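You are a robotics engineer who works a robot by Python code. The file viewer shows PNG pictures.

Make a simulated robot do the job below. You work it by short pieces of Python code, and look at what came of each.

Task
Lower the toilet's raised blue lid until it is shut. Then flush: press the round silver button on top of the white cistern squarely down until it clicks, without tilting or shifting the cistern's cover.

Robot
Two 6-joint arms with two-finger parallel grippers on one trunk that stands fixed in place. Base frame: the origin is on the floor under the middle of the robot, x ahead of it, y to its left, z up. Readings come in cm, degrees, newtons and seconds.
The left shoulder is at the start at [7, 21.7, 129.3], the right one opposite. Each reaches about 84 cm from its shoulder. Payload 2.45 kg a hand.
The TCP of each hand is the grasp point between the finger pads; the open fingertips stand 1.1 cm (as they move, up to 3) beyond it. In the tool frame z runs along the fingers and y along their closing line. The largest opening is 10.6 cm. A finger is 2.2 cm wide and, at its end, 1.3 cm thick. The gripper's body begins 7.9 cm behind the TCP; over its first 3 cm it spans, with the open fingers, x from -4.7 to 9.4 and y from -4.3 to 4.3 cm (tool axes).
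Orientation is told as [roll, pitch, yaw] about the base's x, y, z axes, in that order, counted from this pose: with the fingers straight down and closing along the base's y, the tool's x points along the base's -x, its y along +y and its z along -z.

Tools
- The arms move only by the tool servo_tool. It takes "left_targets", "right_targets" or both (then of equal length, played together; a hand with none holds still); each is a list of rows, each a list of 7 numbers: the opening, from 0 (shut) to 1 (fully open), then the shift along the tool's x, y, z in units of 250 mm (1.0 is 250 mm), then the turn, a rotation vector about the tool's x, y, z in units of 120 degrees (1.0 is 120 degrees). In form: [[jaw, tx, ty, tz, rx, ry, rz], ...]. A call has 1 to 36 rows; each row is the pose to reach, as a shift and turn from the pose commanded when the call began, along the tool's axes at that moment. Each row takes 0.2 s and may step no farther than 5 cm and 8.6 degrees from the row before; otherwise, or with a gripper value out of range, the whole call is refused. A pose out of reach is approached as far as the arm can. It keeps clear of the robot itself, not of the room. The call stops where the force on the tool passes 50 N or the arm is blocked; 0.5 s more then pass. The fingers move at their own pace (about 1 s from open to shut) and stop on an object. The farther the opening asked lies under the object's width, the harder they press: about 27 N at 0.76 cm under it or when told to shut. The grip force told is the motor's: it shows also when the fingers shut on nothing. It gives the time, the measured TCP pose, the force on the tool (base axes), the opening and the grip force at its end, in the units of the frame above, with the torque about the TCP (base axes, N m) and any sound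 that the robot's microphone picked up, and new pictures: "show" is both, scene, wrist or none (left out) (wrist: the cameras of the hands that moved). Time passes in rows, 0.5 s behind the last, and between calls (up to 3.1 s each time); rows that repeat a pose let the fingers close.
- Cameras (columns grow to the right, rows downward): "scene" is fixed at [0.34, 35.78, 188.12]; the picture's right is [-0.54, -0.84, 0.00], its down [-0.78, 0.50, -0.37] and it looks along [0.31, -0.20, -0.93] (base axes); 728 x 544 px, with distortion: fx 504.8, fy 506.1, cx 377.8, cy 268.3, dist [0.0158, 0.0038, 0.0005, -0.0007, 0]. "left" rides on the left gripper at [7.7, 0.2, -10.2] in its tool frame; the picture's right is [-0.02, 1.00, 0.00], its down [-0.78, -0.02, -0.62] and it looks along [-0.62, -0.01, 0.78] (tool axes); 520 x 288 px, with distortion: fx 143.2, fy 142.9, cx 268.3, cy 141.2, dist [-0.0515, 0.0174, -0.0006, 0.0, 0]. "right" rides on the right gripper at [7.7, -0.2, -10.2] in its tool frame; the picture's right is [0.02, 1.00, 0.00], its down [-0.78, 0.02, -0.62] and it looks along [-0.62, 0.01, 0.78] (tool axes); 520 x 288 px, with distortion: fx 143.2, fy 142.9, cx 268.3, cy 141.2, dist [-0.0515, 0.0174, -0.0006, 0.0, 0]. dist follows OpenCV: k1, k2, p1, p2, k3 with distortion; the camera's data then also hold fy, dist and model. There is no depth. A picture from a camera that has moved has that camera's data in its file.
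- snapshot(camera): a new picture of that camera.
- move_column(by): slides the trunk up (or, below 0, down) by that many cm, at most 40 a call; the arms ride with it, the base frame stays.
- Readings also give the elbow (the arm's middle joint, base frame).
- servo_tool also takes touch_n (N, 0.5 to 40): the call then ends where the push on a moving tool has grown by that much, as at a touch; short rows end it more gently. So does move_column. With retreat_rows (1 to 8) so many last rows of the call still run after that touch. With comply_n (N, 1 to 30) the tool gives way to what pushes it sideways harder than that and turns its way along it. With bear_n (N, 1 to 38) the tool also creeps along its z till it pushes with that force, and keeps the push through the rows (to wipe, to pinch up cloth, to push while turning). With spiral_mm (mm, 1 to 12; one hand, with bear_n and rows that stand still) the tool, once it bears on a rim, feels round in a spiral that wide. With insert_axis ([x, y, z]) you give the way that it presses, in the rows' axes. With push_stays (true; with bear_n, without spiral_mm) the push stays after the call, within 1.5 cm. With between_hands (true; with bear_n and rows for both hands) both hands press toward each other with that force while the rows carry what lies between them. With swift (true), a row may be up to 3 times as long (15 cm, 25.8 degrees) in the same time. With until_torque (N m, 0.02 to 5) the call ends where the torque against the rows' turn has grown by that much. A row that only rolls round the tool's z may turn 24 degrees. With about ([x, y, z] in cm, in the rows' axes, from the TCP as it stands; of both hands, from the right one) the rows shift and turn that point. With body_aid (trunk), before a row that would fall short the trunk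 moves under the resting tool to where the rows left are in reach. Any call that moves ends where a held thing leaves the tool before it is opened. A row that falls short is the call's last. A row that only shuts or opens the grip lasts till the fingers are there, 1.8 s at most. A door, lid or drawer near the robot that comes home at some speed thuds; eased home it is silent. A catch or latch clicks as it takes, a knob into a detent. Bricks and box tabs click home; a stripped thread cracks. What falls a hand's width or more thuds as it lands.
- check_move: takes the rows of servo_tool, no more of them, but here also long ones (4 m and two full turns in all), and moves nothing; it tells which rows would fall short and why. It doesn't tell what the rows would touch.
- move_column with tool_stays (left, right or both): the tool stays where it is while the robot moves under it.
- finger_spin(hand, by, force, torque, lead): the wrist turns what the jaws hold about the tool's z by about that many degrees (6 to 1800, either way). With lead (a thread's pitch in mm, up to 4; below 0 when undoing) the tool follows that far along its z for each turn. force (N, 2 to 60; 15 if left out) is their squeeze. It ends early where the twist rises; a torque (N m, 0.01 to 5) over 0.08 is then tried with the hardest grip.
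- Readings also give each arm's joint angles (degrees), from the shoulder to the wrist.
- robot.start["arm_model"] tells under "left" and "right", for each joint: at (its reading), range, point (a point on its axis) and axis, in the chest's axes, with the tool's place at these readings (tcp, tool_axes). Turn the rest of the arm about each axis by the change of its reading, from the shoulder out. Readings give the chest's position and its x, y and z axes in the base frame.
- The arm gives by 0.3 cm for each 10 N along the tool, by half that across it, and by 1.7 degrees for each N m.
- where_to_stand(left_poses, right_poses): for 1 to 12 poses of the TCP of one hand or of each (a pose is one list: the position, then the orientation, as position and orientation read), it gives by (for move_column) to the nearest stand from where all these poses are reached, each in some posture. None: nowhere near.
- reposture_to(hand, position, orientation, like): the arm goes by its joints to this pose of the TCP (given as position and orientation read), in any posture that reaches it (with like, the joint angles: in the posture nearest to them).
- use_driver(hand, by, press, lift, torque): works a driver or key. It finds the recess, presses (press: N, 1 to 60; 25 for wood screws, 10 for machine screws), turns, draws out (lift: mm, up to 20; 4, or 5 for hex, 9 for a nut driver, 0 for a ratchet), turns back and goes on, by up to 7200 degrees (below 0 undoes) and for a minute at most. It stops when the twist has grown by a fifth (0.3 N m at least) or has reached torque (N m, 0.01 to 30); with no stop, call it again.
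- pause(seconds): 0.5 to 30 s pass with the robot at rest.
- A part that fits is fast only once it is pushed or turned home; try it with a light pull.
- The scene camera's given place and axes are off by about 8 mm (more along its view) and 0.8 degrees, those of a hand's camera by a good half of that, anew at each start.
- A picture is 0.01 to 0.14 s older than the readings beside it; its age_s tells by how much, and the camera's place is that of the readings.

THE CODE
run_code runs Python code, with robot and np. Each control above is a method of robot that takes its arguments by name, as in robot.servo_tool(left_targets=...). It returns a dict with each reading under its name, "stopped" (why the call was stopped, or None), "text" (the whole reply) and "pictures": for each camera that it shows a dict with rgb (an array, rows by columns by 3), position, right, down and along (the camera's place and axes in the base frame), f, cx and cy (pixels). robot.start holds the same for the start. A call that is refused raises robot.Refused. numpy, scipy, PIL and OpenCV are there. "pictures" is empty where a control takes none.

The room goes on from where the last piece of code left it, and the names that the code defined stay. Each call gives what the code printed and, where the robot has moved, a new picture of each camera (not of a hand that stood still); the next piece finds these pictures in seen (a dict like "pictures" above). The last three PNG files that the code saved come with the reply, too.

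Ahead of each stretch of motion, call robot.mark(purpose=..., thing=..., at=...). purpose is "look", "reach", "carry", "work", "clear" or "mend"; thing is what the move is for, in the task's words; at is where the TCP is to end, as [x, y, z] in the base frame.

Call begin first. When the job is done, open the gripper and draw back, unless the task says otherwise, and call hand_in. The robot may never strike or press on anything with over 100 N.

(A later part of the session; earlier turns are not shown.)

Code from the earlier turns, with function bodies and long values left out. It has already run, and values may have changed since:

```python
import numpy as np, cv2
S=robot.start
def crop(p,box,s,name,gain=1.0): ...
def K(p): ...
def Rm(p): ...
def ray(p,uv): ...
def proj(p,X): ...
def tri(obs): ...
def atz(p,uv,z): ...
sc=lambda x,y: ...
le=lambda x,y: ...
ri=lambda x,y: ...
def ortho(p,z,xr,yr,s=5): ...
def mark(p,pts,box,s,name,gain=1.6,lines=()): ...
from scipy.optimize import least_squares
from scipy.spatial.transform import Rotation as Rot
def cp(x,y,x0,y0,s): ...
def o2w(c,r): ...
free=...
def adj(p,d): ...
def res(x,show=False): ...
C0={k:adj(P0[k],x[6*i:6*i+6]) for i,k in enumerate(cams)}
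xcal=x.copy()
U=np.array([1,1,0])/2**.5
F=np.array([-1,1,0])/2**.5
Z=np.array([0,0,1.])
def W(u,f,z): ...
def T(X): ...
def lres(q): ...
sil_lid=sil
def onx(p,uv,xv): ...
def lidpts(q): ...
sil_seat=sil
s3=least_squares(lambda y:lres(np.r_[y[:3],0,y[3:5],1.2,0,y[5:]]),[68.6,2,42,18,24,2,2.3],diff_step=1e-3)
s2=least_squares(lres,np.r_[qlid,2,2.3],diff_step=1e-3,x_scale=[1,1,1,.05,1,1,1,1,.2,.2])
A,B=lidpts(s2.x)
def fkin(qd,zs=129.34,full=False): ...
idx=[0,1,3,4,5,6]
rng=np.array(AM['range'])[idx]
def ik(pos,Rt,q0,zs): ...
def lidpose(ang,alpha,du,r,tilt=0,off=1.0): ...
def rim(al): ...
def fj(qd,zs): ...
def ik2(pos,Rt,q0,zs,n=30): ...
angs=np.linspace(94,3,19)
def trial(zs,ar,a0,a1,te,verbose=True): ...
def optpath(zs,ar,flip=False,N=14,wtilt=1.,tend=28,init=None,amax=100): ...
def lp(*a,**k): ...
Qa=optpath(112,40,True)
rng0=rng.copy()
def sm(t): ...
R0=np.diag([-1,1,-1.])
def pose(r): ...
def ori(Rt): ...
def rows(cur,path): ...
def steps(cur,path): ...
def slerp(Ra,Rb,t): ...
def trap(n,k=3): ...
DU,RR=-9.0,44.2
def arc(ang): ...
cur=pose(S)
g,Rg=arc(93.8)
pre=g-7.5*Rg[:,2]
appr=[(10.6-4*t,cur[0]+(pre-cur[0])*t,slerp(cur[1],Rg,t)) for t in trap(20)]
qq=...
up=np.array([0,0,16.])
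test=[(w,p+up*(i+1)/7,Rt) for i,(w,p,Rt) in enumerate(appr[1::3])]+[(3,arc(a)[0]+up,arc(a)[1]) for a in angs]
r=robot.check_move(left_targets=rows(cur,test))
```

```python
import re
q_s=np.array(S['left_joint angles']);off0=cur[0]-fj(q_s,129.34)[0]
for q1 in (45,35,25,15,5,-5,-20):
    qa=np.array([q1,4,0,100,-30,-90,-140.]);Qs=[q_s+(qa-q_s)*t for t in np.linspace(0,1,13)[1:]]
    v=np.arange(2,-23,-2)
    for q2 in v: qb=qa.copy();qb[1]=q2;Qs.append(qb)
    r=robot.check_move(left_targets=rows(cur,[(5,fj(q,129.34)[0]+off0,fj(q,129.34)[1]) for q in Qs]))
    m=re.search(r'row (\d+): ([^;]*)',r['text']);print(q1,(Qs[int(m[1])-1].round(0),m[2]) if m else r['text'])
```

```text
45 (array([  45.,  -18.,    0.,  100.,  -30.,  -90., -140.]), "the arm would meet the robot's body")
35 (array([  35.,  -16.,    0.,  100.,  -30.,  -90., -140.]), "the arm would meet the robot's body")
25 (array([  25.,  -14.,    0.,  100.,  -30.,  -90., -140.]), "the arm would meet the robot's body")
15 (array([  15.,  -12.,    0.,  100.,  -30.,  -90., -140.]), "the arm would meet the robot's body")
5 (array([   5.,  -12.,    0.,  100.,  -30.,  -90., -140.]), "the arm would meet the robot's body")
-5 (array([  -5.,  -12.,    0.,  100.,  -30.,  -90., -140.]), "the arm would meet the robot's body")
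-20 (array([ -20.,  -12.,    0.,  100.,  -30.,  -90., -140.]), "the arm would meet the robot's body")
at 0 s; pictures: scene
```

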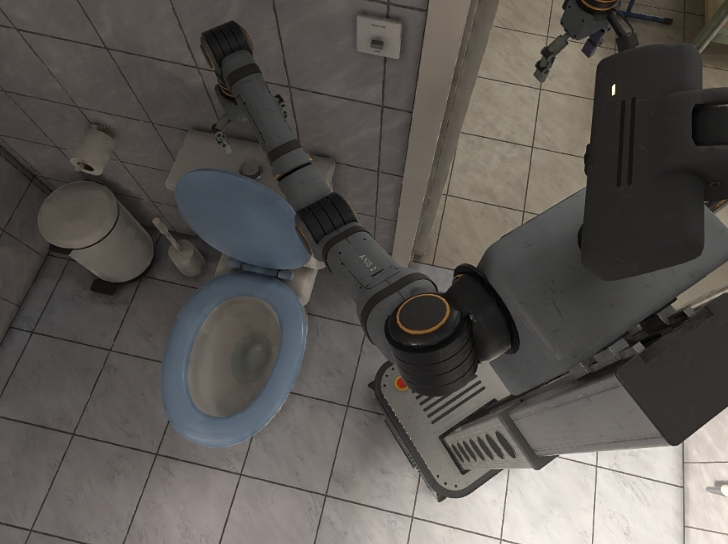

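```python
def arc(ang,w=2.6):
    s=np.interp(ang,[48,93.8],[1,0]);tilt=np.interp(ang,[5,30,94],[26,6,-4])
    return lp(ang,22+68*s,-7.5-2.5*s,45.2-2.2*s,tilt=tilt,off=1.0)
g,Rg=arc(93.8);qg,e=ik2(g+up-off0,Rg,[30,-8,0,90,-25,-100,-145],129.34);print(qg,e,g,T(g))
qq=qg.copy()
for a in angs:
    qq,e=ik2(*arc(a),qq,113.3);print(round(a),qq.round(0),round(e,2))
appr=[]
for t in trap(20):
    p,Rt=fj(q_s+(qg-q_s)*t,129.34)[:2];appr.append((10.6-4*t,p+off0,Rt))
appr[-1]=(6.6,g+up,Rg)
print(steps(cur,appr).max(0));print(np.array([T(a[1]) for a in appr[::3]]))
print(robot.check_move(left_targets=rows(cur,appr))['text'])
test=appr[1::2]+[(3,arc(a)[0]+up,arc(a)[1]) for a in np.linspace(92,4,26)]
print(robot.check_move(left_targets=rows(cur,test))['text'])
```

```text
[  39.11   -4.98    0.     86.89  -20.77 -109.17 -143.69] 0.004800088123507424 [62.04 24.29 88.43] [ 61.05 -26.69  88.43]
94 [  40.   -5.    0.   85.  -21. -108. -143.] 0.01
89 [  29.   -3.    0.  101.  -20. -105. -144.] 0.0
84 [  18.    2.    0.  114.  -18.  -98. -142.] 0.0
79 [   6.    8.    0.  123.  -15.  -90. -134.] 0.0
74 [  -6.   18.    0.  129.  -15.  -79. -121.] 0.0
69 [ -18.   27.    0.  131.  -21.  -68. -103.] 0.0
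64 [-28.  31.   0. 130. -34. -60. -84.] 0.0
59 [-34.  30.   0. 126. -50. -55. -65.] 0.0
54 [-37.  25.   0. 119. -67. -54. -47.] 0.0
48 [-36.  21.   0. 111. -81. -55. -30.] 0.0
43 [-37.  23.   0. 106. -83. -56. -18.] 0.0
38 [-38.  24.   0. 100. -85. -56.  -6.] 0.0
33 [-37.  24.   0.  93. -88. -55.   6.] 0.0
28 [-36.  24.   0.  86. -91. -53.  17.] 0.0
23 [-34.  23.   0.  80. -90. -50.  24.] 0.0
18 [-31.  23.   0.  73. -91. -46.  33.] 0.0
13 [-27.  22.   0.  65. -94. -42.  43.] 0.01
8 [ -22.   22.    0.   54. -101.  -37.   55.] 0.0
3 [ -13.   20.    0.   35. -119.  -36.   78.] 0.01
[0.32 8.26]
[[ 60.71 -30.   104.11]
 [ 60.87 -29.8  103.92]
 [ 61.03 -29.43 103.78]
 [ 61.12 -28.93 103.78]
 [ 61.15 -28.29 103.9 ]
 [ 61.12 -27.49 104.14]
 [ 61.06 -26.78 104.4 ]]
every row is in reach
every row is in reach
at 0 s; pictures: scene
```

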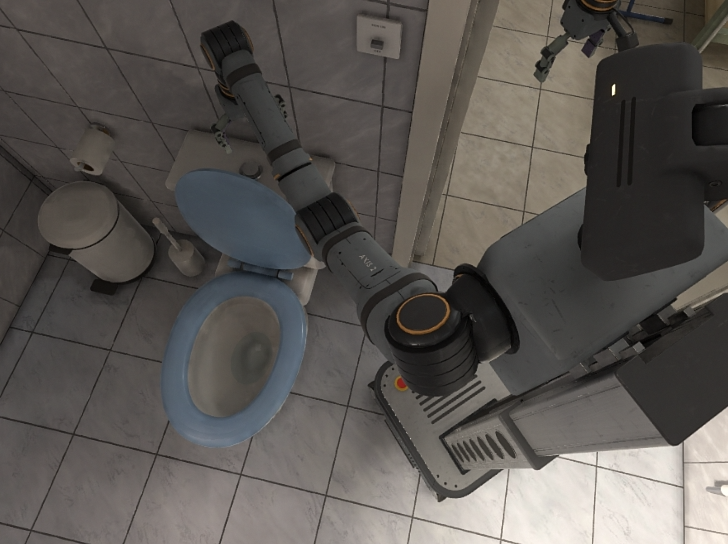

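```python
robot.mark(purpose="reach",thing="toilet's blue lid",at=[float(v) for v in g])
r=robot.servo_tool(left_targets=rows(cur,appr),show='both');print(r['text'])
cmd=(appr[-1][1],appr[-1][2]);r1=r
def cal(r,k,pic=None):
    p=pic or r['pictures'][k]
    if k=='scene': return adj(p,xcal[:6])
    if k=='right': return adj(p,xcal[12:18])
    M=pose(r)[1]@pose(S)[1].T
    return adj(p,np.r_[M@xcal[6:9],M@xcal[9:12]])
print(pose(r)[0]-cmd[0],ori(cmd[1]))
BT=xcal[22:25]
mark(cal(r,'left'),[BT,g],(130,0,400,240),4,'a.png',lines=[A,B])
```

```text
t: 5.2
left_position: [61.79, 24.29, 104.56]
left_orientation: [0.0, 21.9, -136.7]
left_force: [0.1, -0.7, -0.2]
left_torque: [0.01, 0.01, 0.0]
left_grip_width: 6.64
left_grip_force: 0.0
left_joint angles: [39.0, -4.9, 0.0, 87.5, -20.6, -109.4, -143.9]
left_elbow: [28.02, 19.19, 108.21]
right_position: [40.28, -33.87, 115.13]
right_orientation: [0.1, 0.1, 0.0]
right_force: [0.1, -0.6, -0.3]
right_torque: [0.01, 0.0, 0.02]
right_grip_width: 10.56
right_grip_force: 0.1
right_joint angles: [-4.4, 130.1, 0.0, 120.8, 123.9, -66.7, 25.3]
right_elbow: [11.37, -44.42, 148.33]
left joints allow a turn about the tool's z of: [20.0, -310.0]
trunk travel left (down, up): [-76.6, 17.4]
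chest position: [0.36, -0.1, 129.34]
chest axes: [[1.0, 0.0, -0.0029], [0.0, 1.0, 0.0008], [0.0029, -0.0008, 1.0]]
[-0.25 -0.    0.13] [  -0.13   21.95 -136.53]
at 5 s; pictures: scene, left, a.png
```

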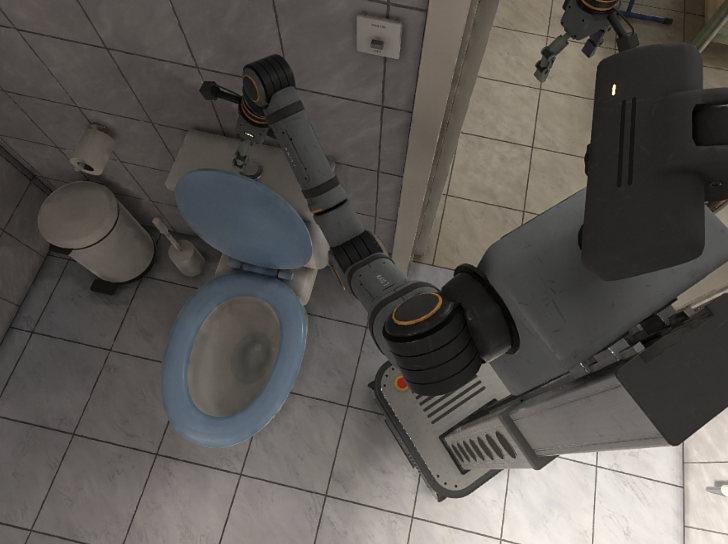

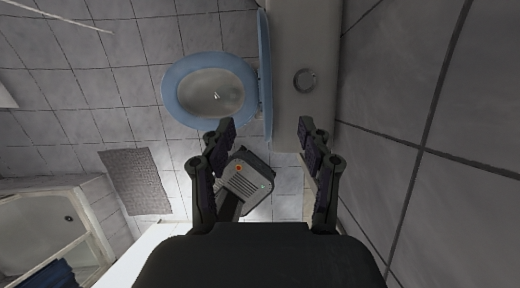

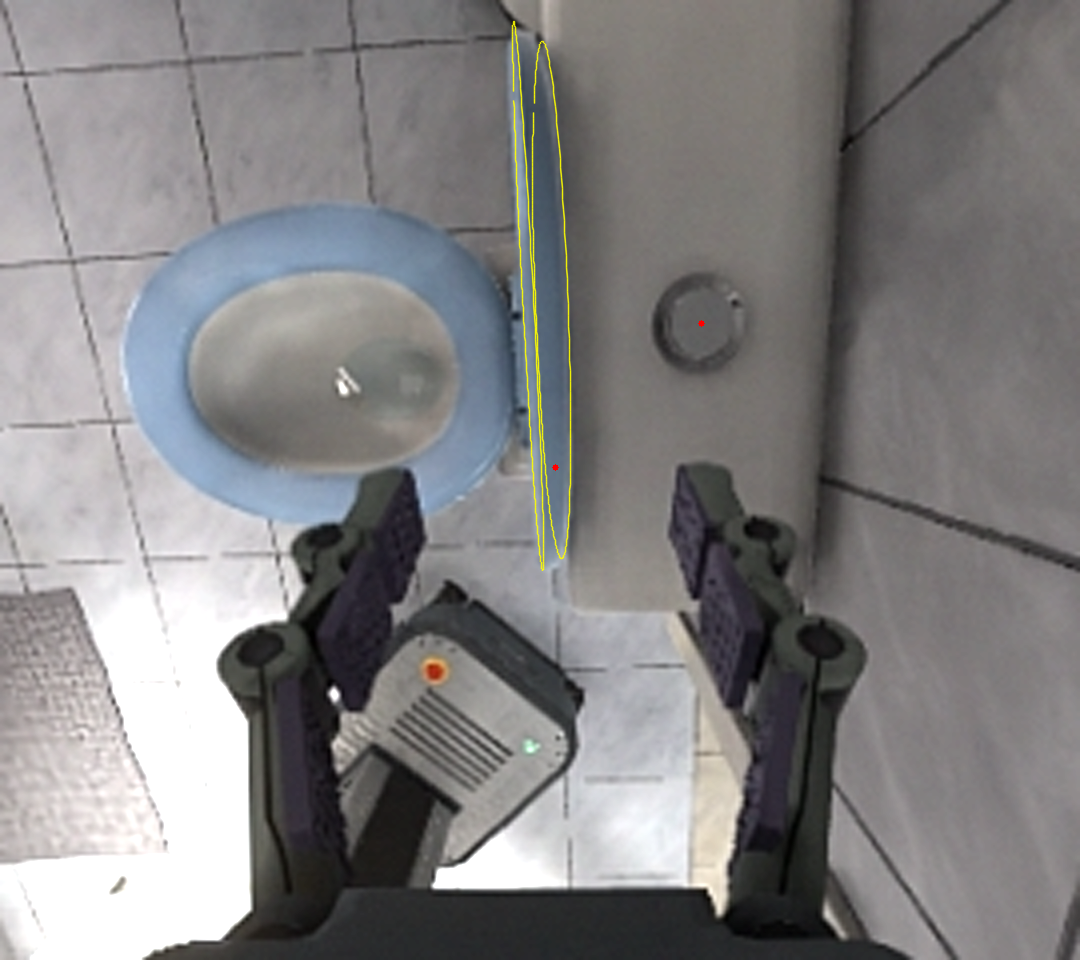

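```python
r=robot.move_column(by=-16);print(r['text']);r2=r
s_=robot.snapshot(camera='left');pl2=s_['pictures']['left']
print(T(pose(r)[0]),T(g))
mark(cal(r,'left',pl2),[BT,g],(130,0,400,240),4,'a.png',lines=[A,B])
mark(cal(r,'left',pl2),[],(130,0,400,240),4,'b.png',gain=2)
```

```text
t: 7.8
left_position: [61.85, 24.29, 88.55]
left_orientation: [0.0, 21.9, -136.7]
left_force: [0.3, 0.8, 0.1]
left_torque: [0.01, -0.01, -0.01]
left_grip_width: 6.64
left_grip_force: 0.2
left_joint angles: [39.0, -4.9, 0.0, 87.3, -20.6, -109.3, -143.8]
left_elbow: [28.05, 19.0, 92.05]
right_position: [40.18, -33.76, 99.14]
right_orientation: [0.0, 0.1, 0.0]
right_force: [-0.1, 0.9, -0.2]
right_torque: [0.02, 0.01, 0.01]
right_grip_width: 10.56
right_grip_force: 0.0
right_joint angles: [-4.5, 130.4, 0.0, 120.8, 124.1, -66.6, 25.1]
right_elbow: [11.49, -44.08, 132.6]
trunk travel left (down, up): [-60.6, 33.4]
chest position: [0.29, -0.13, 113.43]
chest axes: [[1.0, 0.0, -0.0027], [0.0, 1.0, 0.0008], [0.0027, -0.0008, 1.0]]
[ 60.91 -26.56  88.55] [ 61.05 -26.69  88.43]
at 8 s; pictures: scene, right, left, a.png, b.png
```

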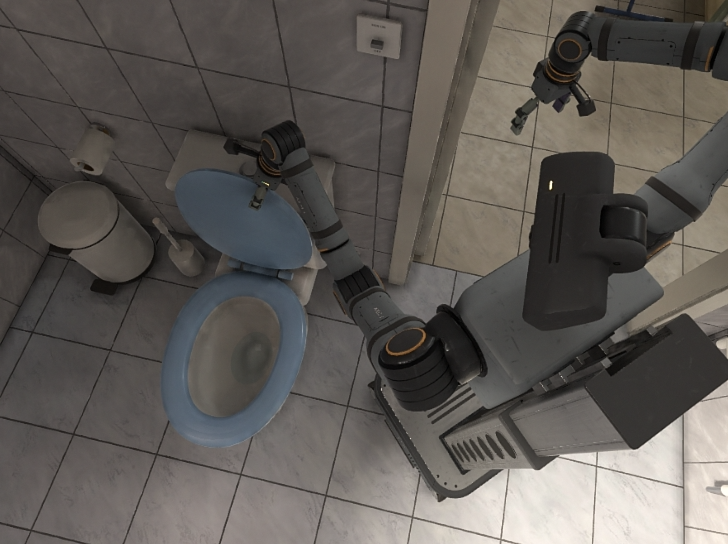

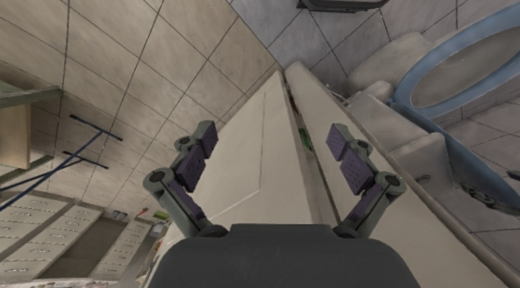

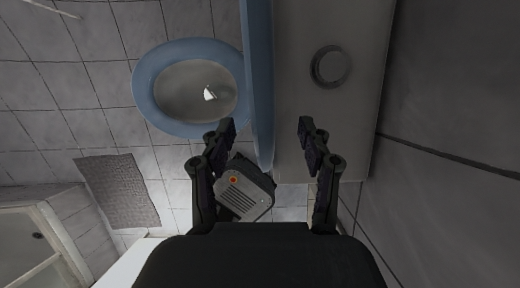

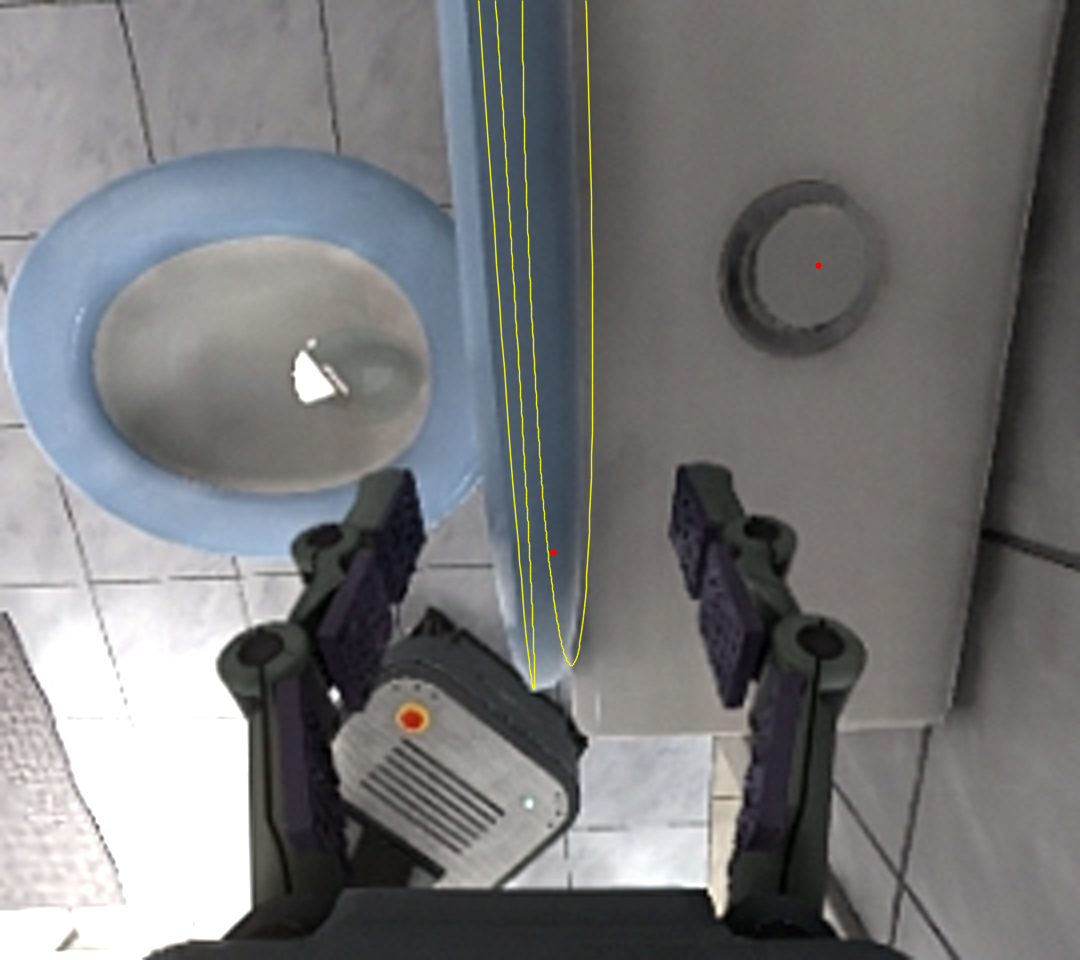

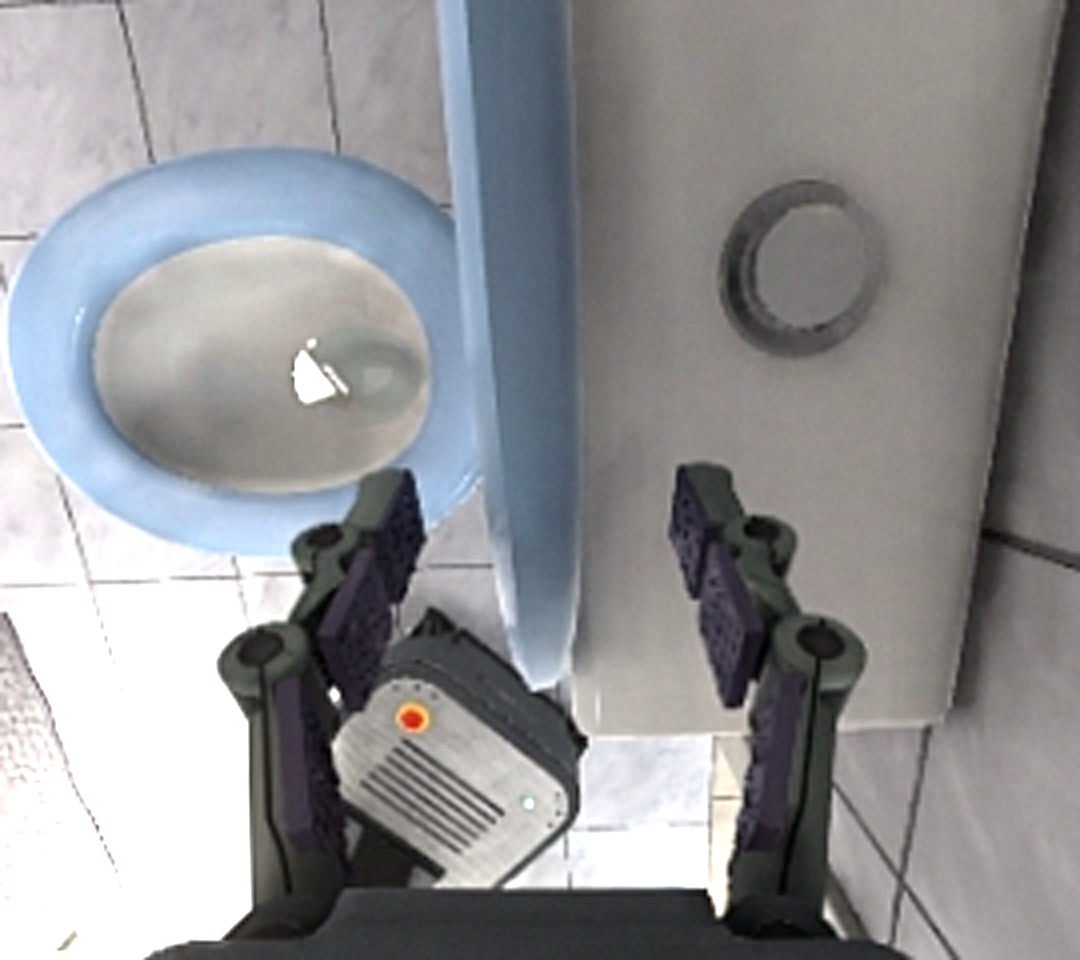

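```python
C0['l1']=cal(r1,'left');C0['l2']=cal(r2,'left',pl2)
c4=lambda pts:[cp(a,b,130,0,4) for a,b in pts]
sil_lid['l2']=c4([(438,5),(447,140),(457,260),(470,400),(485,515),(502,615),(518,675),(538,690),(562,678),(577,620),(582,500),(582,380),(578,200),(572,10)])
sil_lid['l1']=c4([(508,60),(512,200),(520,30),(550,570),(570,350),(563,150),(572,480),(534,530)])
sil=sil_lid
s2=least_squares(lres,s2.x,diff_step=1e-3,x_scale=[1,1,1,.05,1,1,1,1,.2,.2]);print('lid',s2.x,np.degrees(s2.x[3]),s2.fun.std())
A,B=lidpts(s2.x);print('top',T(A[60]),T(B[60]),'bottom',T(A[180]),T(B[180]))
sil_seat['l2']=c4([(6,340),(18,285),(60,225),(150,170),(270,147),(370,162),(440,205),(470,490),(290,554),(220,552),(130,520),(60,470),(20,410)])
sil_seat['l1']=c4([(123,360),(135,310),(175,260),(240,220),(330,204),(410,218),(480,265),(508,320),(510,420),(470,490),(300,522),(220,505),(160,455),(132,410)])
sil=sil_seat
s3=least_squares(lambda y:lres(np.r_[y[:3],0,y[3:5],1.2,0,y[5:]]),s3.x,diff_step=1e-3);print('seat',s3.x,s3.fun.std(),s3.fun)
print('gapL',T(tri([(C0[k],uv) for k,uv in free['gapL']]+[(C0['l1'],c4([(516,316)])[0])])[0]))
print('gapR',T(tri([(C0[k],uv) for k,uv in free['gapR']]+[(C0['l1'],c4([(522,410)])[0])])[0]))
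bo=[(C0[k],uv) for k,uv in free['button']]+[(C0['l1'],c4([(703,322)])[0]),(C0['l2'],c4([(816,266)])[0])]
print('button',tri(bo),tri([bo[1]]+bo[3:]))
print([T(atz(C0['l2'],uv,79.8)) for uv in c4([(755,268),(876,264),(820,203),(810,329)])])
print([T(atz(C0['l2'],uv,78.5)) for uv in c4([(719,268),(888,264),(810,180),(795,356)])])
A2,B2=lidpts(np.r_[s3.x[:3],0,s3.x[3:5],1.2,0,s3.x[5:]])
pr=adj(seen['right'],xcal[12:18])
mark(pr,[BT],(330,0,520,230),5,'a.png',lines=[A,B,A2,B2])
mark(pr,[],(330,0,520,230),5,'b.png',gain=2)
```

```text
lid [ 68.55 -24.44  68.76   1.62  17.11  23.44   1.76   0.35   2.08   2.5 ] 93.04034965671711 0.8142805310253756
top [ 68.55 -25.68  92.17] [ 68.55 -27.42  91.73] bottom [ 68.55 -23.2   45.35] [ 68.55 -24.97  45.6 ]
seat [68.43  3.74 41.76 19.37 25.42  1.88  2.45] 1.2790318715540991 [-0.13  0.23 -1.03 -1.58 -0.41  0.55  0.41  0.37  0.47 -0.81 -0.69 -0.27  0.25 -0.84 -2.59 -0.31 -0.32 -1.47 -0.24  0.03 -0.8  -1.55 -0.32  0.1
 -0.86 -1.57 -1.42 -0.38  1.21  0.39 -0.78 -0.19  0.69  1.33  0.21 -0.19 -0.6   0.07 -2.3  -3.13 -3.8  -3.06 -2.11 -0.53  1.81  1.9   2.43  2.72
  0.7   0.04  0.31  0.45  1.61  0.94  0.9   0.57  1.43  1.67  1.6   2.03  1.51  0.47  0.73  0.49  0.39  0.84 -0.16  1.06 -0.75  0.56  1.28  0.  ]
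gapL [ 73.92 -22.29  44.49]
gapR [ 62.97 -22.51  44.08]
button (array([73.65, 23.01, 79.66]), [0.15, 0.11, 0.39, 0.13, 0.01]) (array([73.75, 22.98, 79.62]), [0.05, 0.05, 0.07])
[array([ 68.33, -33.7 ,  79.8 ]), array([ 68.32, -37.8 ,  79.8 ]), array([ 70.22, -35.77,  79.8 ]), array([ 66.32, -35.69,  79.8 ])]
[array([ 68.62, -32.82,  78.5 ]), array([ 68.54, -38.9 ,  78.5 ]), array([ 71.31, -35.91,  78.5 ]), array([ 65.51, -35.73,  78.5 ])]
at 8 s; pictures: a.png, b.png
```

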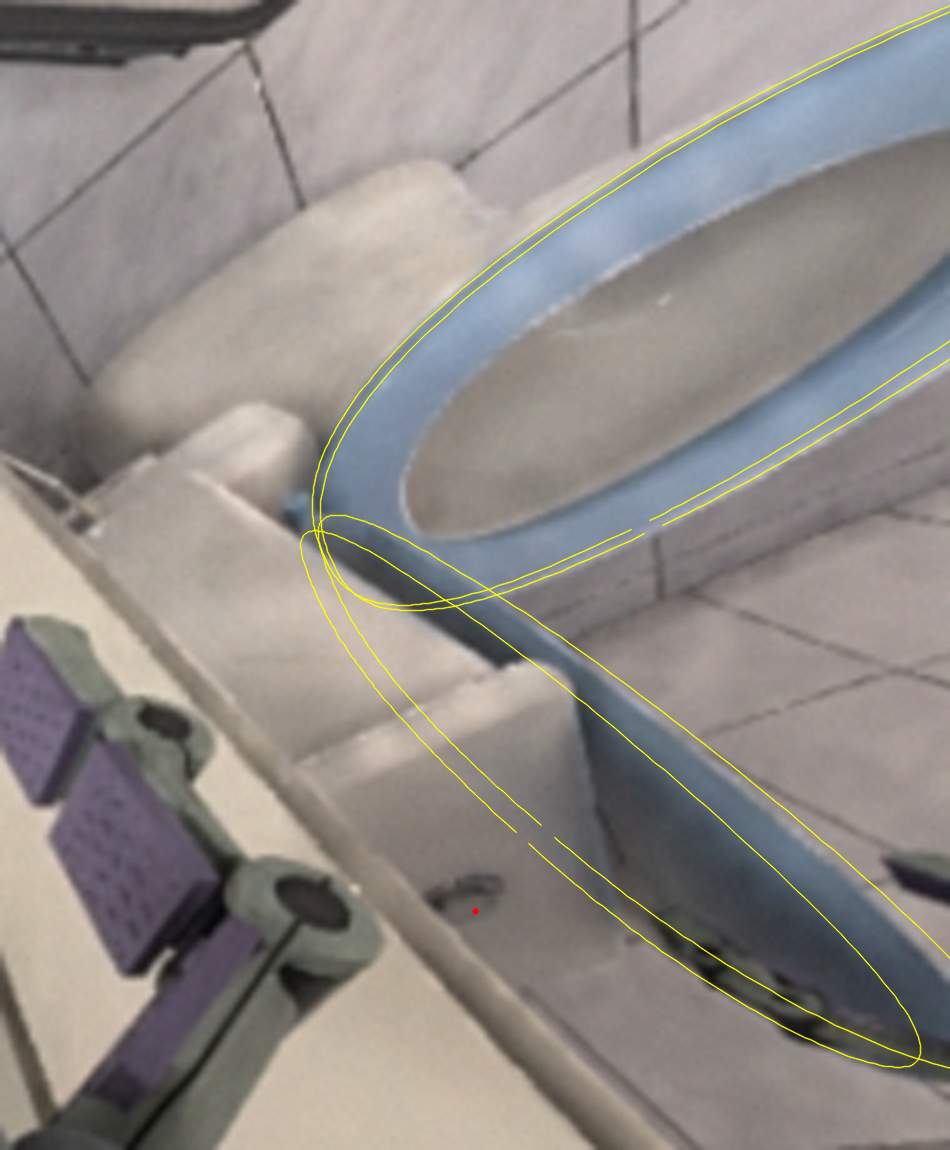

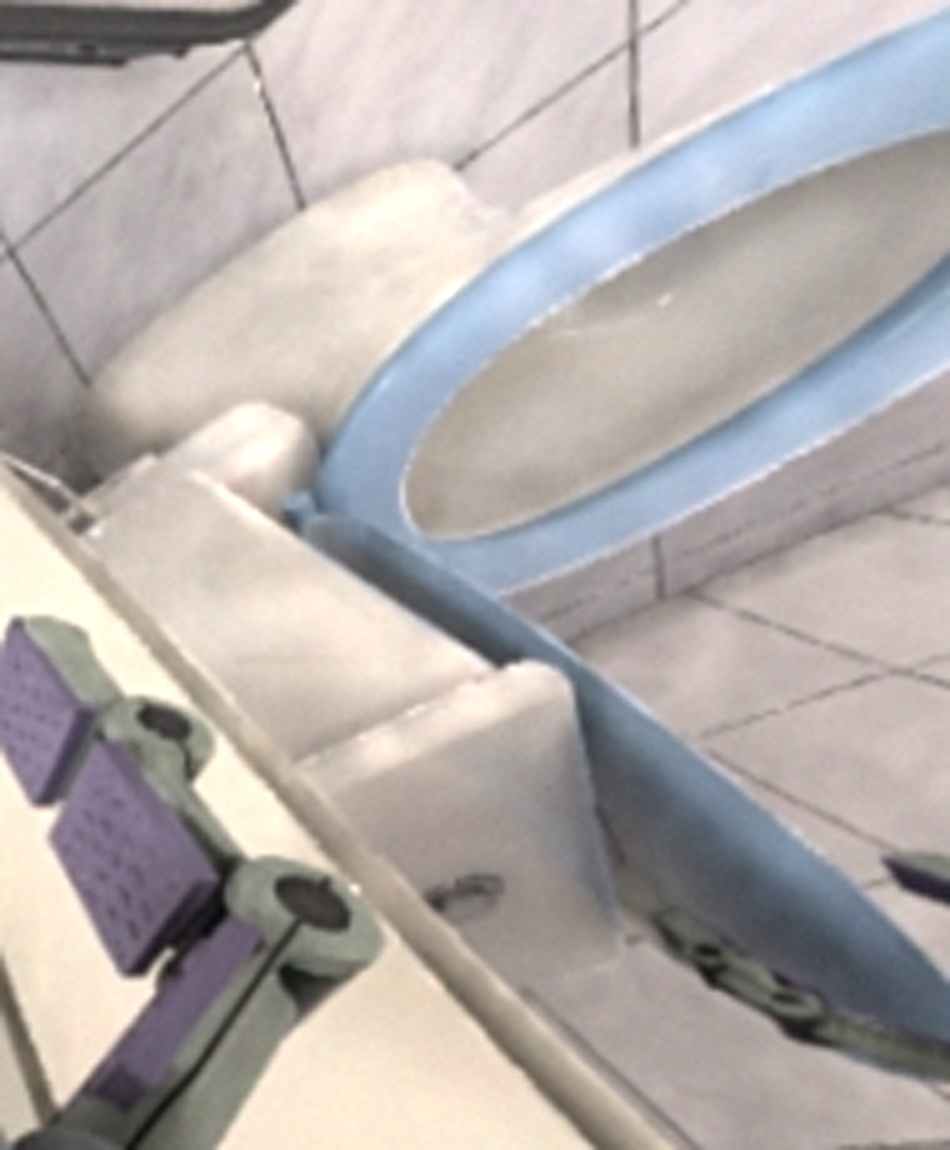

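```python
HF,HZ=-22.5,43.6
def wid(a):
    t=np.radians(abs(np.interp(a,[5,30,94],[26,6,-4])));return max(2.7,1.85/np.cos(t)+5.4*np.tan(t)+.4)
aa=np.linspace(92,10,400);ps=[arc(a) for a in aa]
st=steps(ps[0],[(0,)+p for p in ps[1:]]);ss=np.r_[0,np.cumsum(np.hypot(st[:,0]/3.5,st[:,1]/8))];ss/=ss[-1]
al=[93.4,92.8,92.0]+list(np.interp(trap(33,3),ss,aa))
path=[(wid(a),)+arc(a) for a in al]
cur=pose(r2);print(steps(cur,path).max(0),np.round(al,0))
ck=robot.check_move(left_targets=rows(cur,path))['text'];print(ck)
if 'every row' in ck:
    robot.mark(purpose="work",thing="toilet's blue lid",at=[float(v) for v in path[-1][1]])
    r=robot.servo_tool(left_targets=rows(cur,path),show='both');print(r['text']);r3=r
    cmd=path[-1][1:];print(T(pose(r)[0]),T(cmd[0]),ori(cmd[1]))
```

```text
[2.36 4.51] [93. 93. 92. 91. 90. 88. 86. 83. 81. 78. 76. 73. 71. 68. 66. 63. 60. 58. 55. 53. 50. 48. 45. 42. 38. 35. 32. 29. 26. 23. 20. 17. 14. 12. 11. 10.]
every row is in reach
t: 15.6
left_position: [27.38, 55.21, 51.9]
left_orientation: [67.9, 10.2, -44.8]
left_force: [-0.5, 0.5, -4.1]
left_torque: [0.07, -0.04, 0.03]
left_grip_width: 4.59
left_grip_force: 1.2
left_joint angles: [-25.0, 21.9, 0.0, 59.0, -97.2, -39.0, 49.7]
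left_elbow: [-1.92, 33.09, 87.19]
right_position: [40.17, -33.69, 99.25]
right_orientation: [0.0, 0.1, 0.0]
right_force: [0.0, -0.2, -0.1]
right_torque: [0.01, -0.03, 0.02]
right_grip_width: 10.56
right_grip_force: 0.0
right_joint angles: [-5.0, 130.9, 0.0, 120.4, 124.6, -66.1, 24.8]
right_elbow: [11.6, -44.01, 132.73]
left joints allow a turn about the tool's z of: [220.0, -120.0]
trunk travel left (down, up): [-60.6, 33.4]
chest position: [0.25, 0.03, 113.32]
chest axes: [[1.0, 0.0, -0.0015], [0.0, 1.0, -0.0005], [0.0015, 0.0005, 1.0]]
[58.4  19.68 51.9 ] [58.55 19.67 52.05] [ 68.  10. -45.]
at 16 s; pictures: scene, left
```

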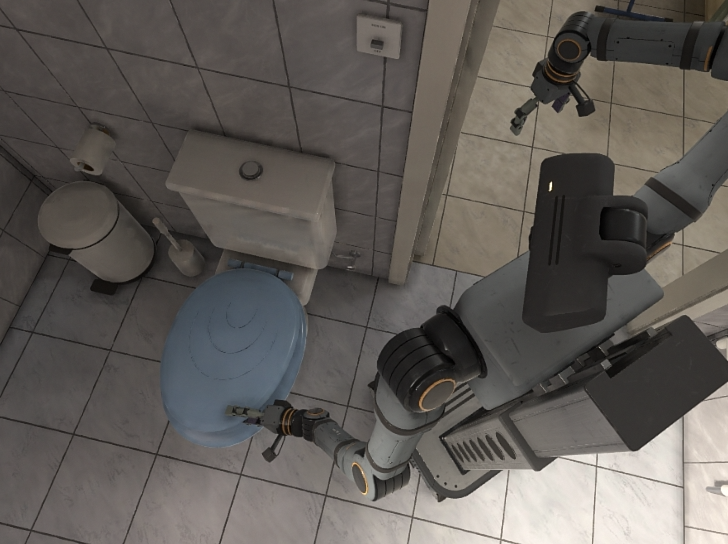

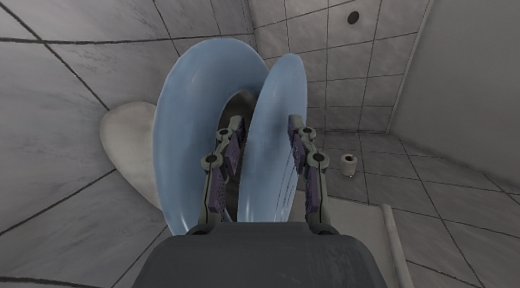

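```python
C0['l3']=cal(r3,'left');C0['s3']=cal(r3,'scene')
def rotlid(P,da):
    h=W(0,HF,HZ);return Rot.from_rotvec(U*np.radians(da)).apply(P-h)+h
A3,B3=rotlid(A,9.5-93.04),rotlid(B,9.5-93.04)
p3,R3=pose(r3)
tp=[p3+R3@[xx,sy*2.3,zz] for xx in(-1.1,1.1) for sy in(-1,1) for zz in (2.8,)]
mark(C0['l3'],tp,(130,20,350,250),4,'a.png',lines=[A3,B3,A2,B2])
mark(C0['l3'],[],(130,20,350,250),4,'b.png',gain=1.7)
mark(C0['s3'],tp,(140,250,340,470),4,'c.png',lines=[A3,B3,A2,B2])
```

```text
at 16 s; pictures: a.png, b.png, c.png
```

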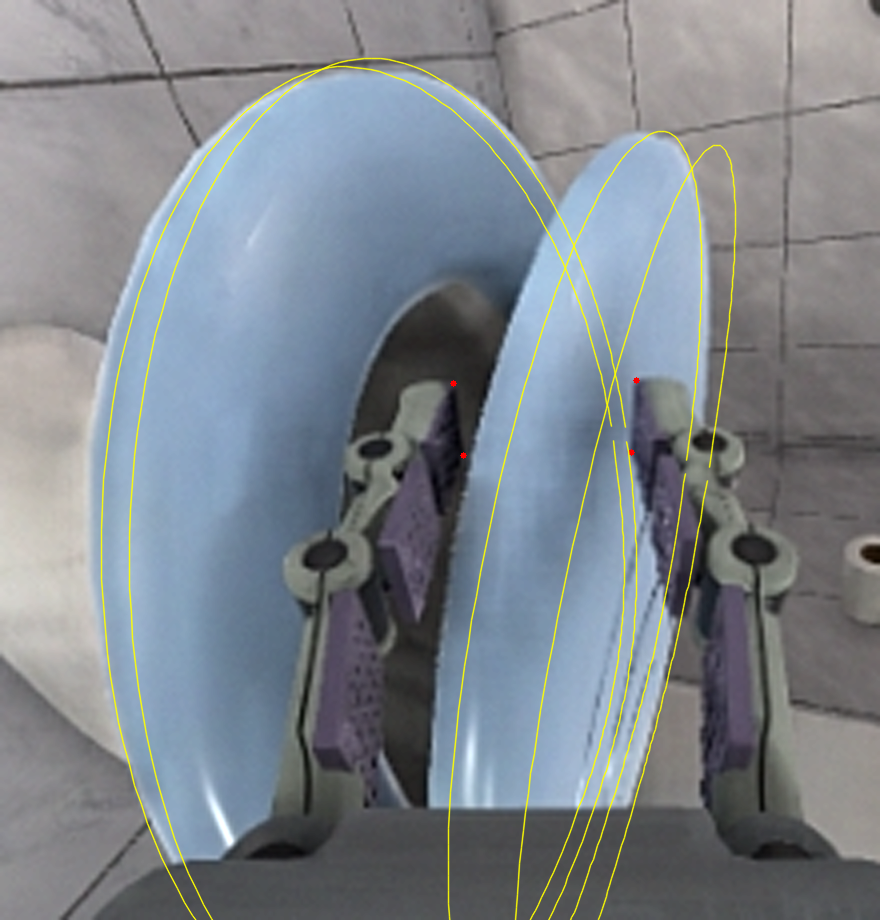

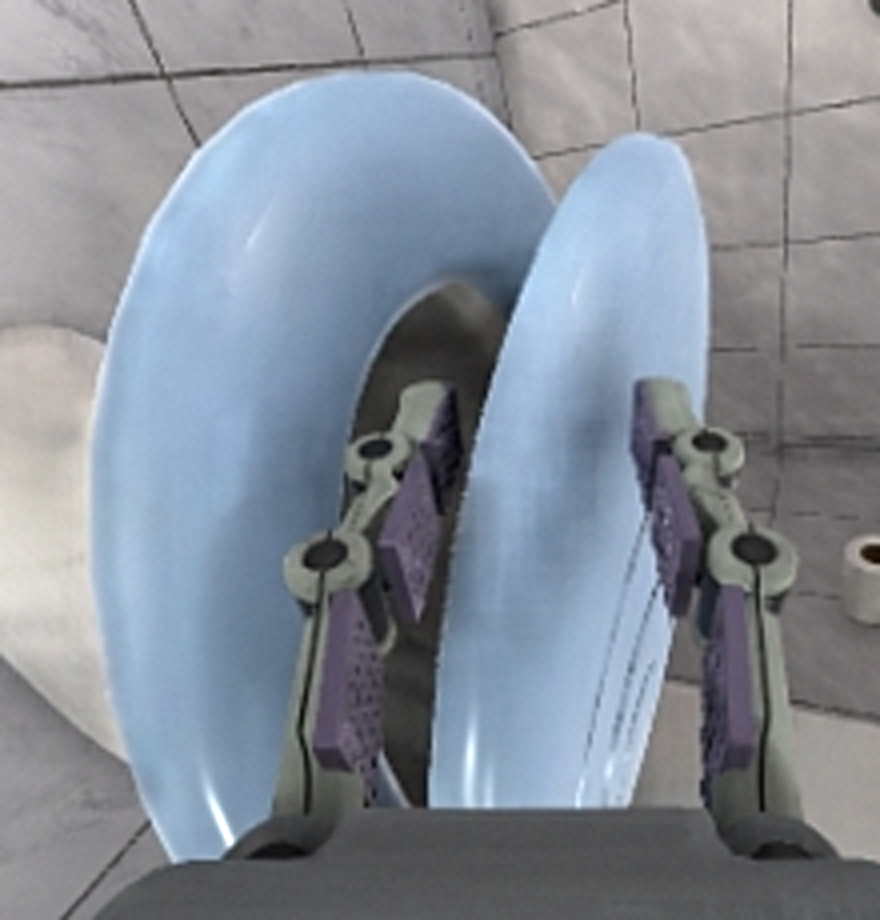

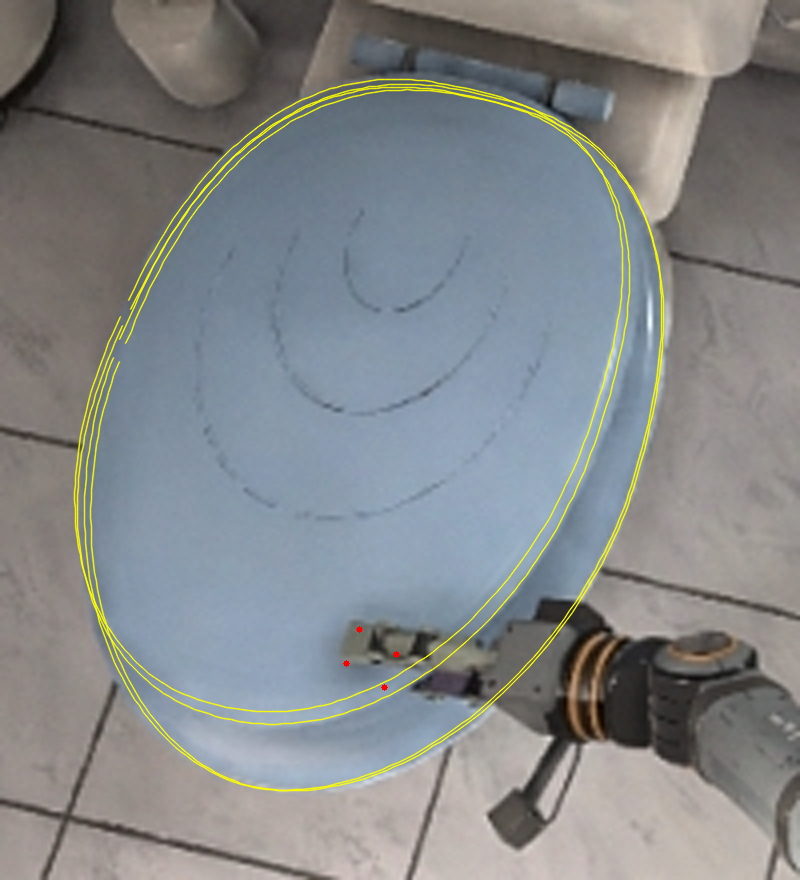

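```python
c5=lambda pts:[cp(a,b,130,20,4) for a,b in pts]
sil_seat['l3']=c5([(172,855),(135,775),(105,660),(90,560),(90,450),(108,340),(148,232),(198,148),(265,97),(335,72),(410,73),(470,100),(530,160),(555,203)])
sil=sil_seat
s4=least_squares(lambda y:lres(np.r_[y[:3],0,y[3:5],y[7],0,y[5:7]]),np.r_[s3.x,1.2],diff_step=1e-3,loss='soft_l1');print('seat',s4.x,s4.fun.std())
sil={'l3':c5([(430,795),(438,660),(458,520),(490,385),(530,260),(570,182),(612,142),(645,133),(685,155),(705,225),(710,320)]),
's3':[cp(a,b,140,250,4) for a,b in [(80,500),(90,600),(140,680),(220,720),(290,725),(370,705),(520,595),(580,490),(620,370),(630,270),(400,86),(250,140),(140,290)]]}
y0=s2.x
s5=least_squares(lambda y:lres(np.r_[y[:4],y0[4:6],y[4:6],y0[8:]]),[68.5,2.5,48,.14,1.7,.5],diff_step=1e-3,x_scale=[1,1,1,.05,1,1]);print('lid',s5.x,np.degrees(s5.x[3]),s5.fun)
A3,B3=lidpts(np.r_[s5.x[:4],y0[4:6],s5.x[4:6],y0[8:]])
print('rim',T(A3[75:100:3]),'rear',T(A3[180]))
print('lower tip inner',[T(p3+R3@[xx,-2.3,2.8]) for xx in(-1.1,1.1)],'outer',[T(p3+R3@[xx,-3.5,2.8]) for xx in(-1.1,1.1)])
A2,B2=lidpts(np.r_[s4.x[:3],0,s4.x[3:5],s4.x[7],0,s4.x[5:7]]);print('seat edge',T(B2[75:100:3]))
```

```text
seat [68.58  3.72 41.11 19.   25.27  1.98  2.56  1.85] 1.2594268224735699
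lid [68.49  2.36 48.17  0.14  1.21  0.61] 7.874798338653764 [ 0.32  0.15 -0.11  0.01 -0.53 -0.36  0.99  0.35 -0.19  0.28 -0.27 -0.06 -1.06 -1.04 -0.04  0.54  0.73 -1.13 -0.58 -0.73 -0.16  0.52 -0.14 -0.3
  0.3 ]
rim [[61.71 23.88 51.15]
 [60.5  23.14 51.05]
 [59.34 22.28 50.93]
 [58.24 21.29 50.79]
 [57.2  20.2  50.64]
 [56.24 18.99 50.47]
 [55.35 17.68 50.29]
 [54.54 16.28 50.1 ]
 [53.82 14.79 49.89]] rear [ 68.49 -20.86  44.96]
lower tip inner [array([60.13, 19.17, 48.57]), array([60.12, 21.33, 48.96])] outer [array([59.68, 19.36, 47.48]), array([59.67, 21.53, 47.87])]
seat edge [[61.39 27.05 42.96]
 [60.03 26.21 42.96]
 [58.72 25.23 42.96]
 [57.48 24.12 42.96]
 [56.3  22.88 42.96]
 [55.2  21.52 42.96]
 [54.18 20.06 42.96]
 [53.25 18.49 42.96]
 [52.41 16.83 42.96]]
at 16 s; pictures: none, as the robot has not moved
```

```python
cur=pose(r3);tipl=np.array([-1.1,-3.5,2.8]);tip0=cur[0]+cur[1]@tipl
NR=-0.73*U+0.68*F
Re=lp(7,90,0,0,tilt=30)[1];path=[]
for t in trap(8,2):
    Rt=slerp(cur[1],Re,t);path.append((4.59,tip0+t*(1.4*NR-2.6*Z)-Rt@tipl,Rt))
for k in range(1,16): path.append((4.59,path[7][1]-0.15*k*Z,Re))
rw=rows(cur,path)
jw=wid(10)/10.6
for x_ in rw:x_[0]=float(jw)
ck=robot.check_move(left_targets=rw)['text'];print(ck)
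if 'every row' in ck:
    robot.mark(purpose="work",thing="toilet's blue lid",at=[float(v) for v in path[15][1]])
    r=robot.servo_tool(left_targets=rw,touch_n=3,show='both');print(r['text']);r4=r
    p4,R4=pose(r);print('tip',T(p4+R4@tipl))
    mark(cal(r,'left'),[],(130,20,350,250),4,'b.png',gain=1.7)
```

```text
every row is in reach
t: 17.0
left_position: [27.09, 55.24, 51.47]
left_orientation: [65.8, 9.5, -44.8]
left_force: [-2.8, 0.8, -2.9]
left_torque: [0.05, 0.05, -0.09]
left_grip_width: 4.64
left_grip_force: 2.0
left_joint angles: [-25.8, 22.5, 0.0, 60.1, -93.8, -37.2, 47.9]
left_elbow: [-2.05, 33.25, 87.32]
right_position: [40.14, -33.69, 99.26]
right_orientation: [0.0, 0.1, 0.0]
right_force: [0.1, 0.6, 0.8]
right_torque: [0.0, -0.03, 0.01]
right_grip_width: 10.56
right_grip_force: 0.0
right_joint angles: [-5.0, 130.9, 0.0, 120.4, 124.6, -66.1, 24.7]
right_elbow: [11.45, -44.22, 132.77]
left joints allow a turn about the tool's z of: [220.0, -120.0]
trunk travel left (down, up): [-60.6, 33.4]
chest position: [0.21, 0.03, 113.32]
chest axes: [[1.0, 0.0002, -0.0012], [-0.0002, 1.0, -0.0004], [0.0012, 0.0004, 1.0]]
stopped in row 4 (left hand): the force on the tool changed by as much as was asked; the commanded pose now lies on the row's line, as far along as the tool got
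tip [59.34 19.54 47.01]
at 17 s; pictures: scene, left, b.png
```

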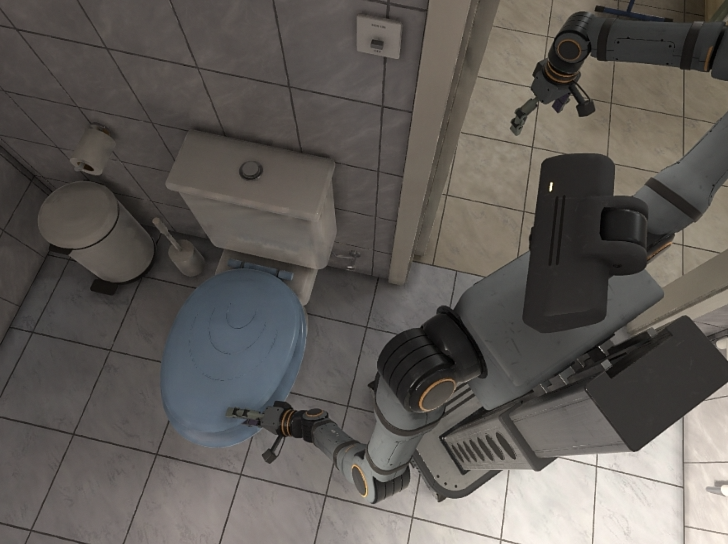

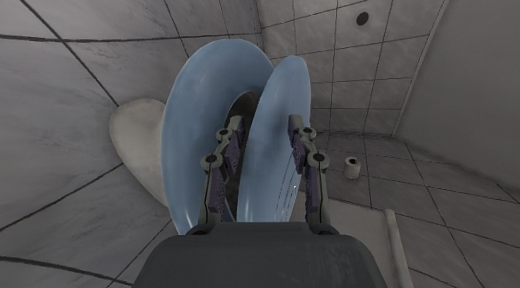

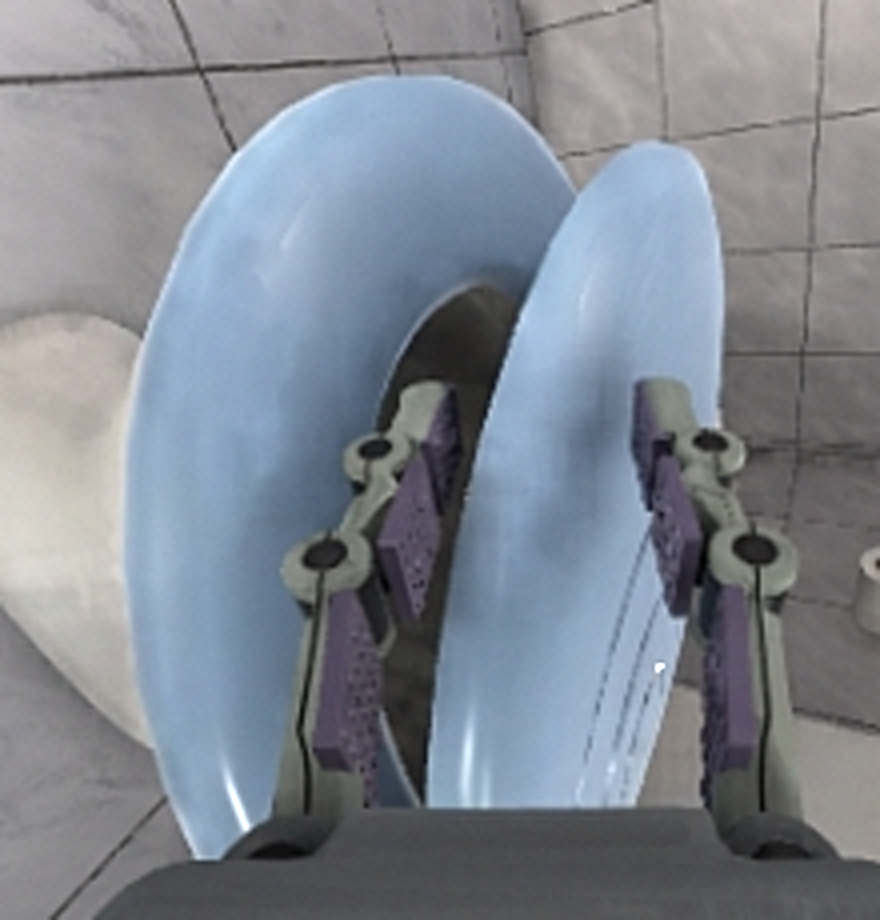

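```python
cur=pose(r4);tipa=cur[0]+cur[1]@tipl;tipb=tip0+1.4*NR-2.6*Z;path=[]
for t in trap(6,1):
    Rt=slerp(cur[1],Re,t);path.append((wid(10),tipa+t*(tipb-tipa)-Rt@tipl,Rt))
for k in range(1,17): path.append((wid(10),path[5][1]-0.14*k*Z,Re))
r=robot.servo_tool(left_targets=rows(cur,path),touch_n=6,show='both');print(r['text']);r5=r
p5,R5=pose(r);print('tip',T(p5+R5@tipl))
mark(cal(r,'left'),[],(130,20,350,250),4,'b.png',gain=1.7)
mark(cal(r,'scene'),[],(140,250,340,470),4,'c.png')
```

```text
t: 21.8
left_position: [26.38, 55.97, 47.37]
left_orientation: [59.5, 6.7, -45.4]
left_force: [-1.6, 0.1, 0.9]
left_torque: [0.02, 0.01, -0.04]
left_grip_width: 4.58
left_grip_force: 0.0
left_joint angles: [-19.6, 22.2, 0.0, 48.0, -101.3, -30.2, 58.7]
left_elbow: [0.56, 33.07, 86.39]
right_position: [40.12, -33.75, 99.16]
right_orientation: [0.0, 0.1, 0.0]
right_force: [0.5, -0.1, -0.4]
right_torque: [-0.01, 0.01, 0.01]
right_grip_width: 10.56
right_grip_force: 0.1
right_joint angles: [-5.1, 131.0, 0.0, 120.4, 124.6, -66.0, 24.7]
right_elbow: [11.83, -43.82, 132.61]
left joints allow a turn about the tool's z of: [230.0, -110.0]
trunk travel left (down, up): [-60.6, 33.4]
chest position: [0.03, -0.09, 113.31]
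chest axes: [[1.0, 0.0001, -0.001], [-0.0001, 1.0, 0.0001], [0.001, -0.0001, 1.0]]
tip [58.86 20.34 42.84]
at 22 s; pictures: scene, left, b.png, c.png
```

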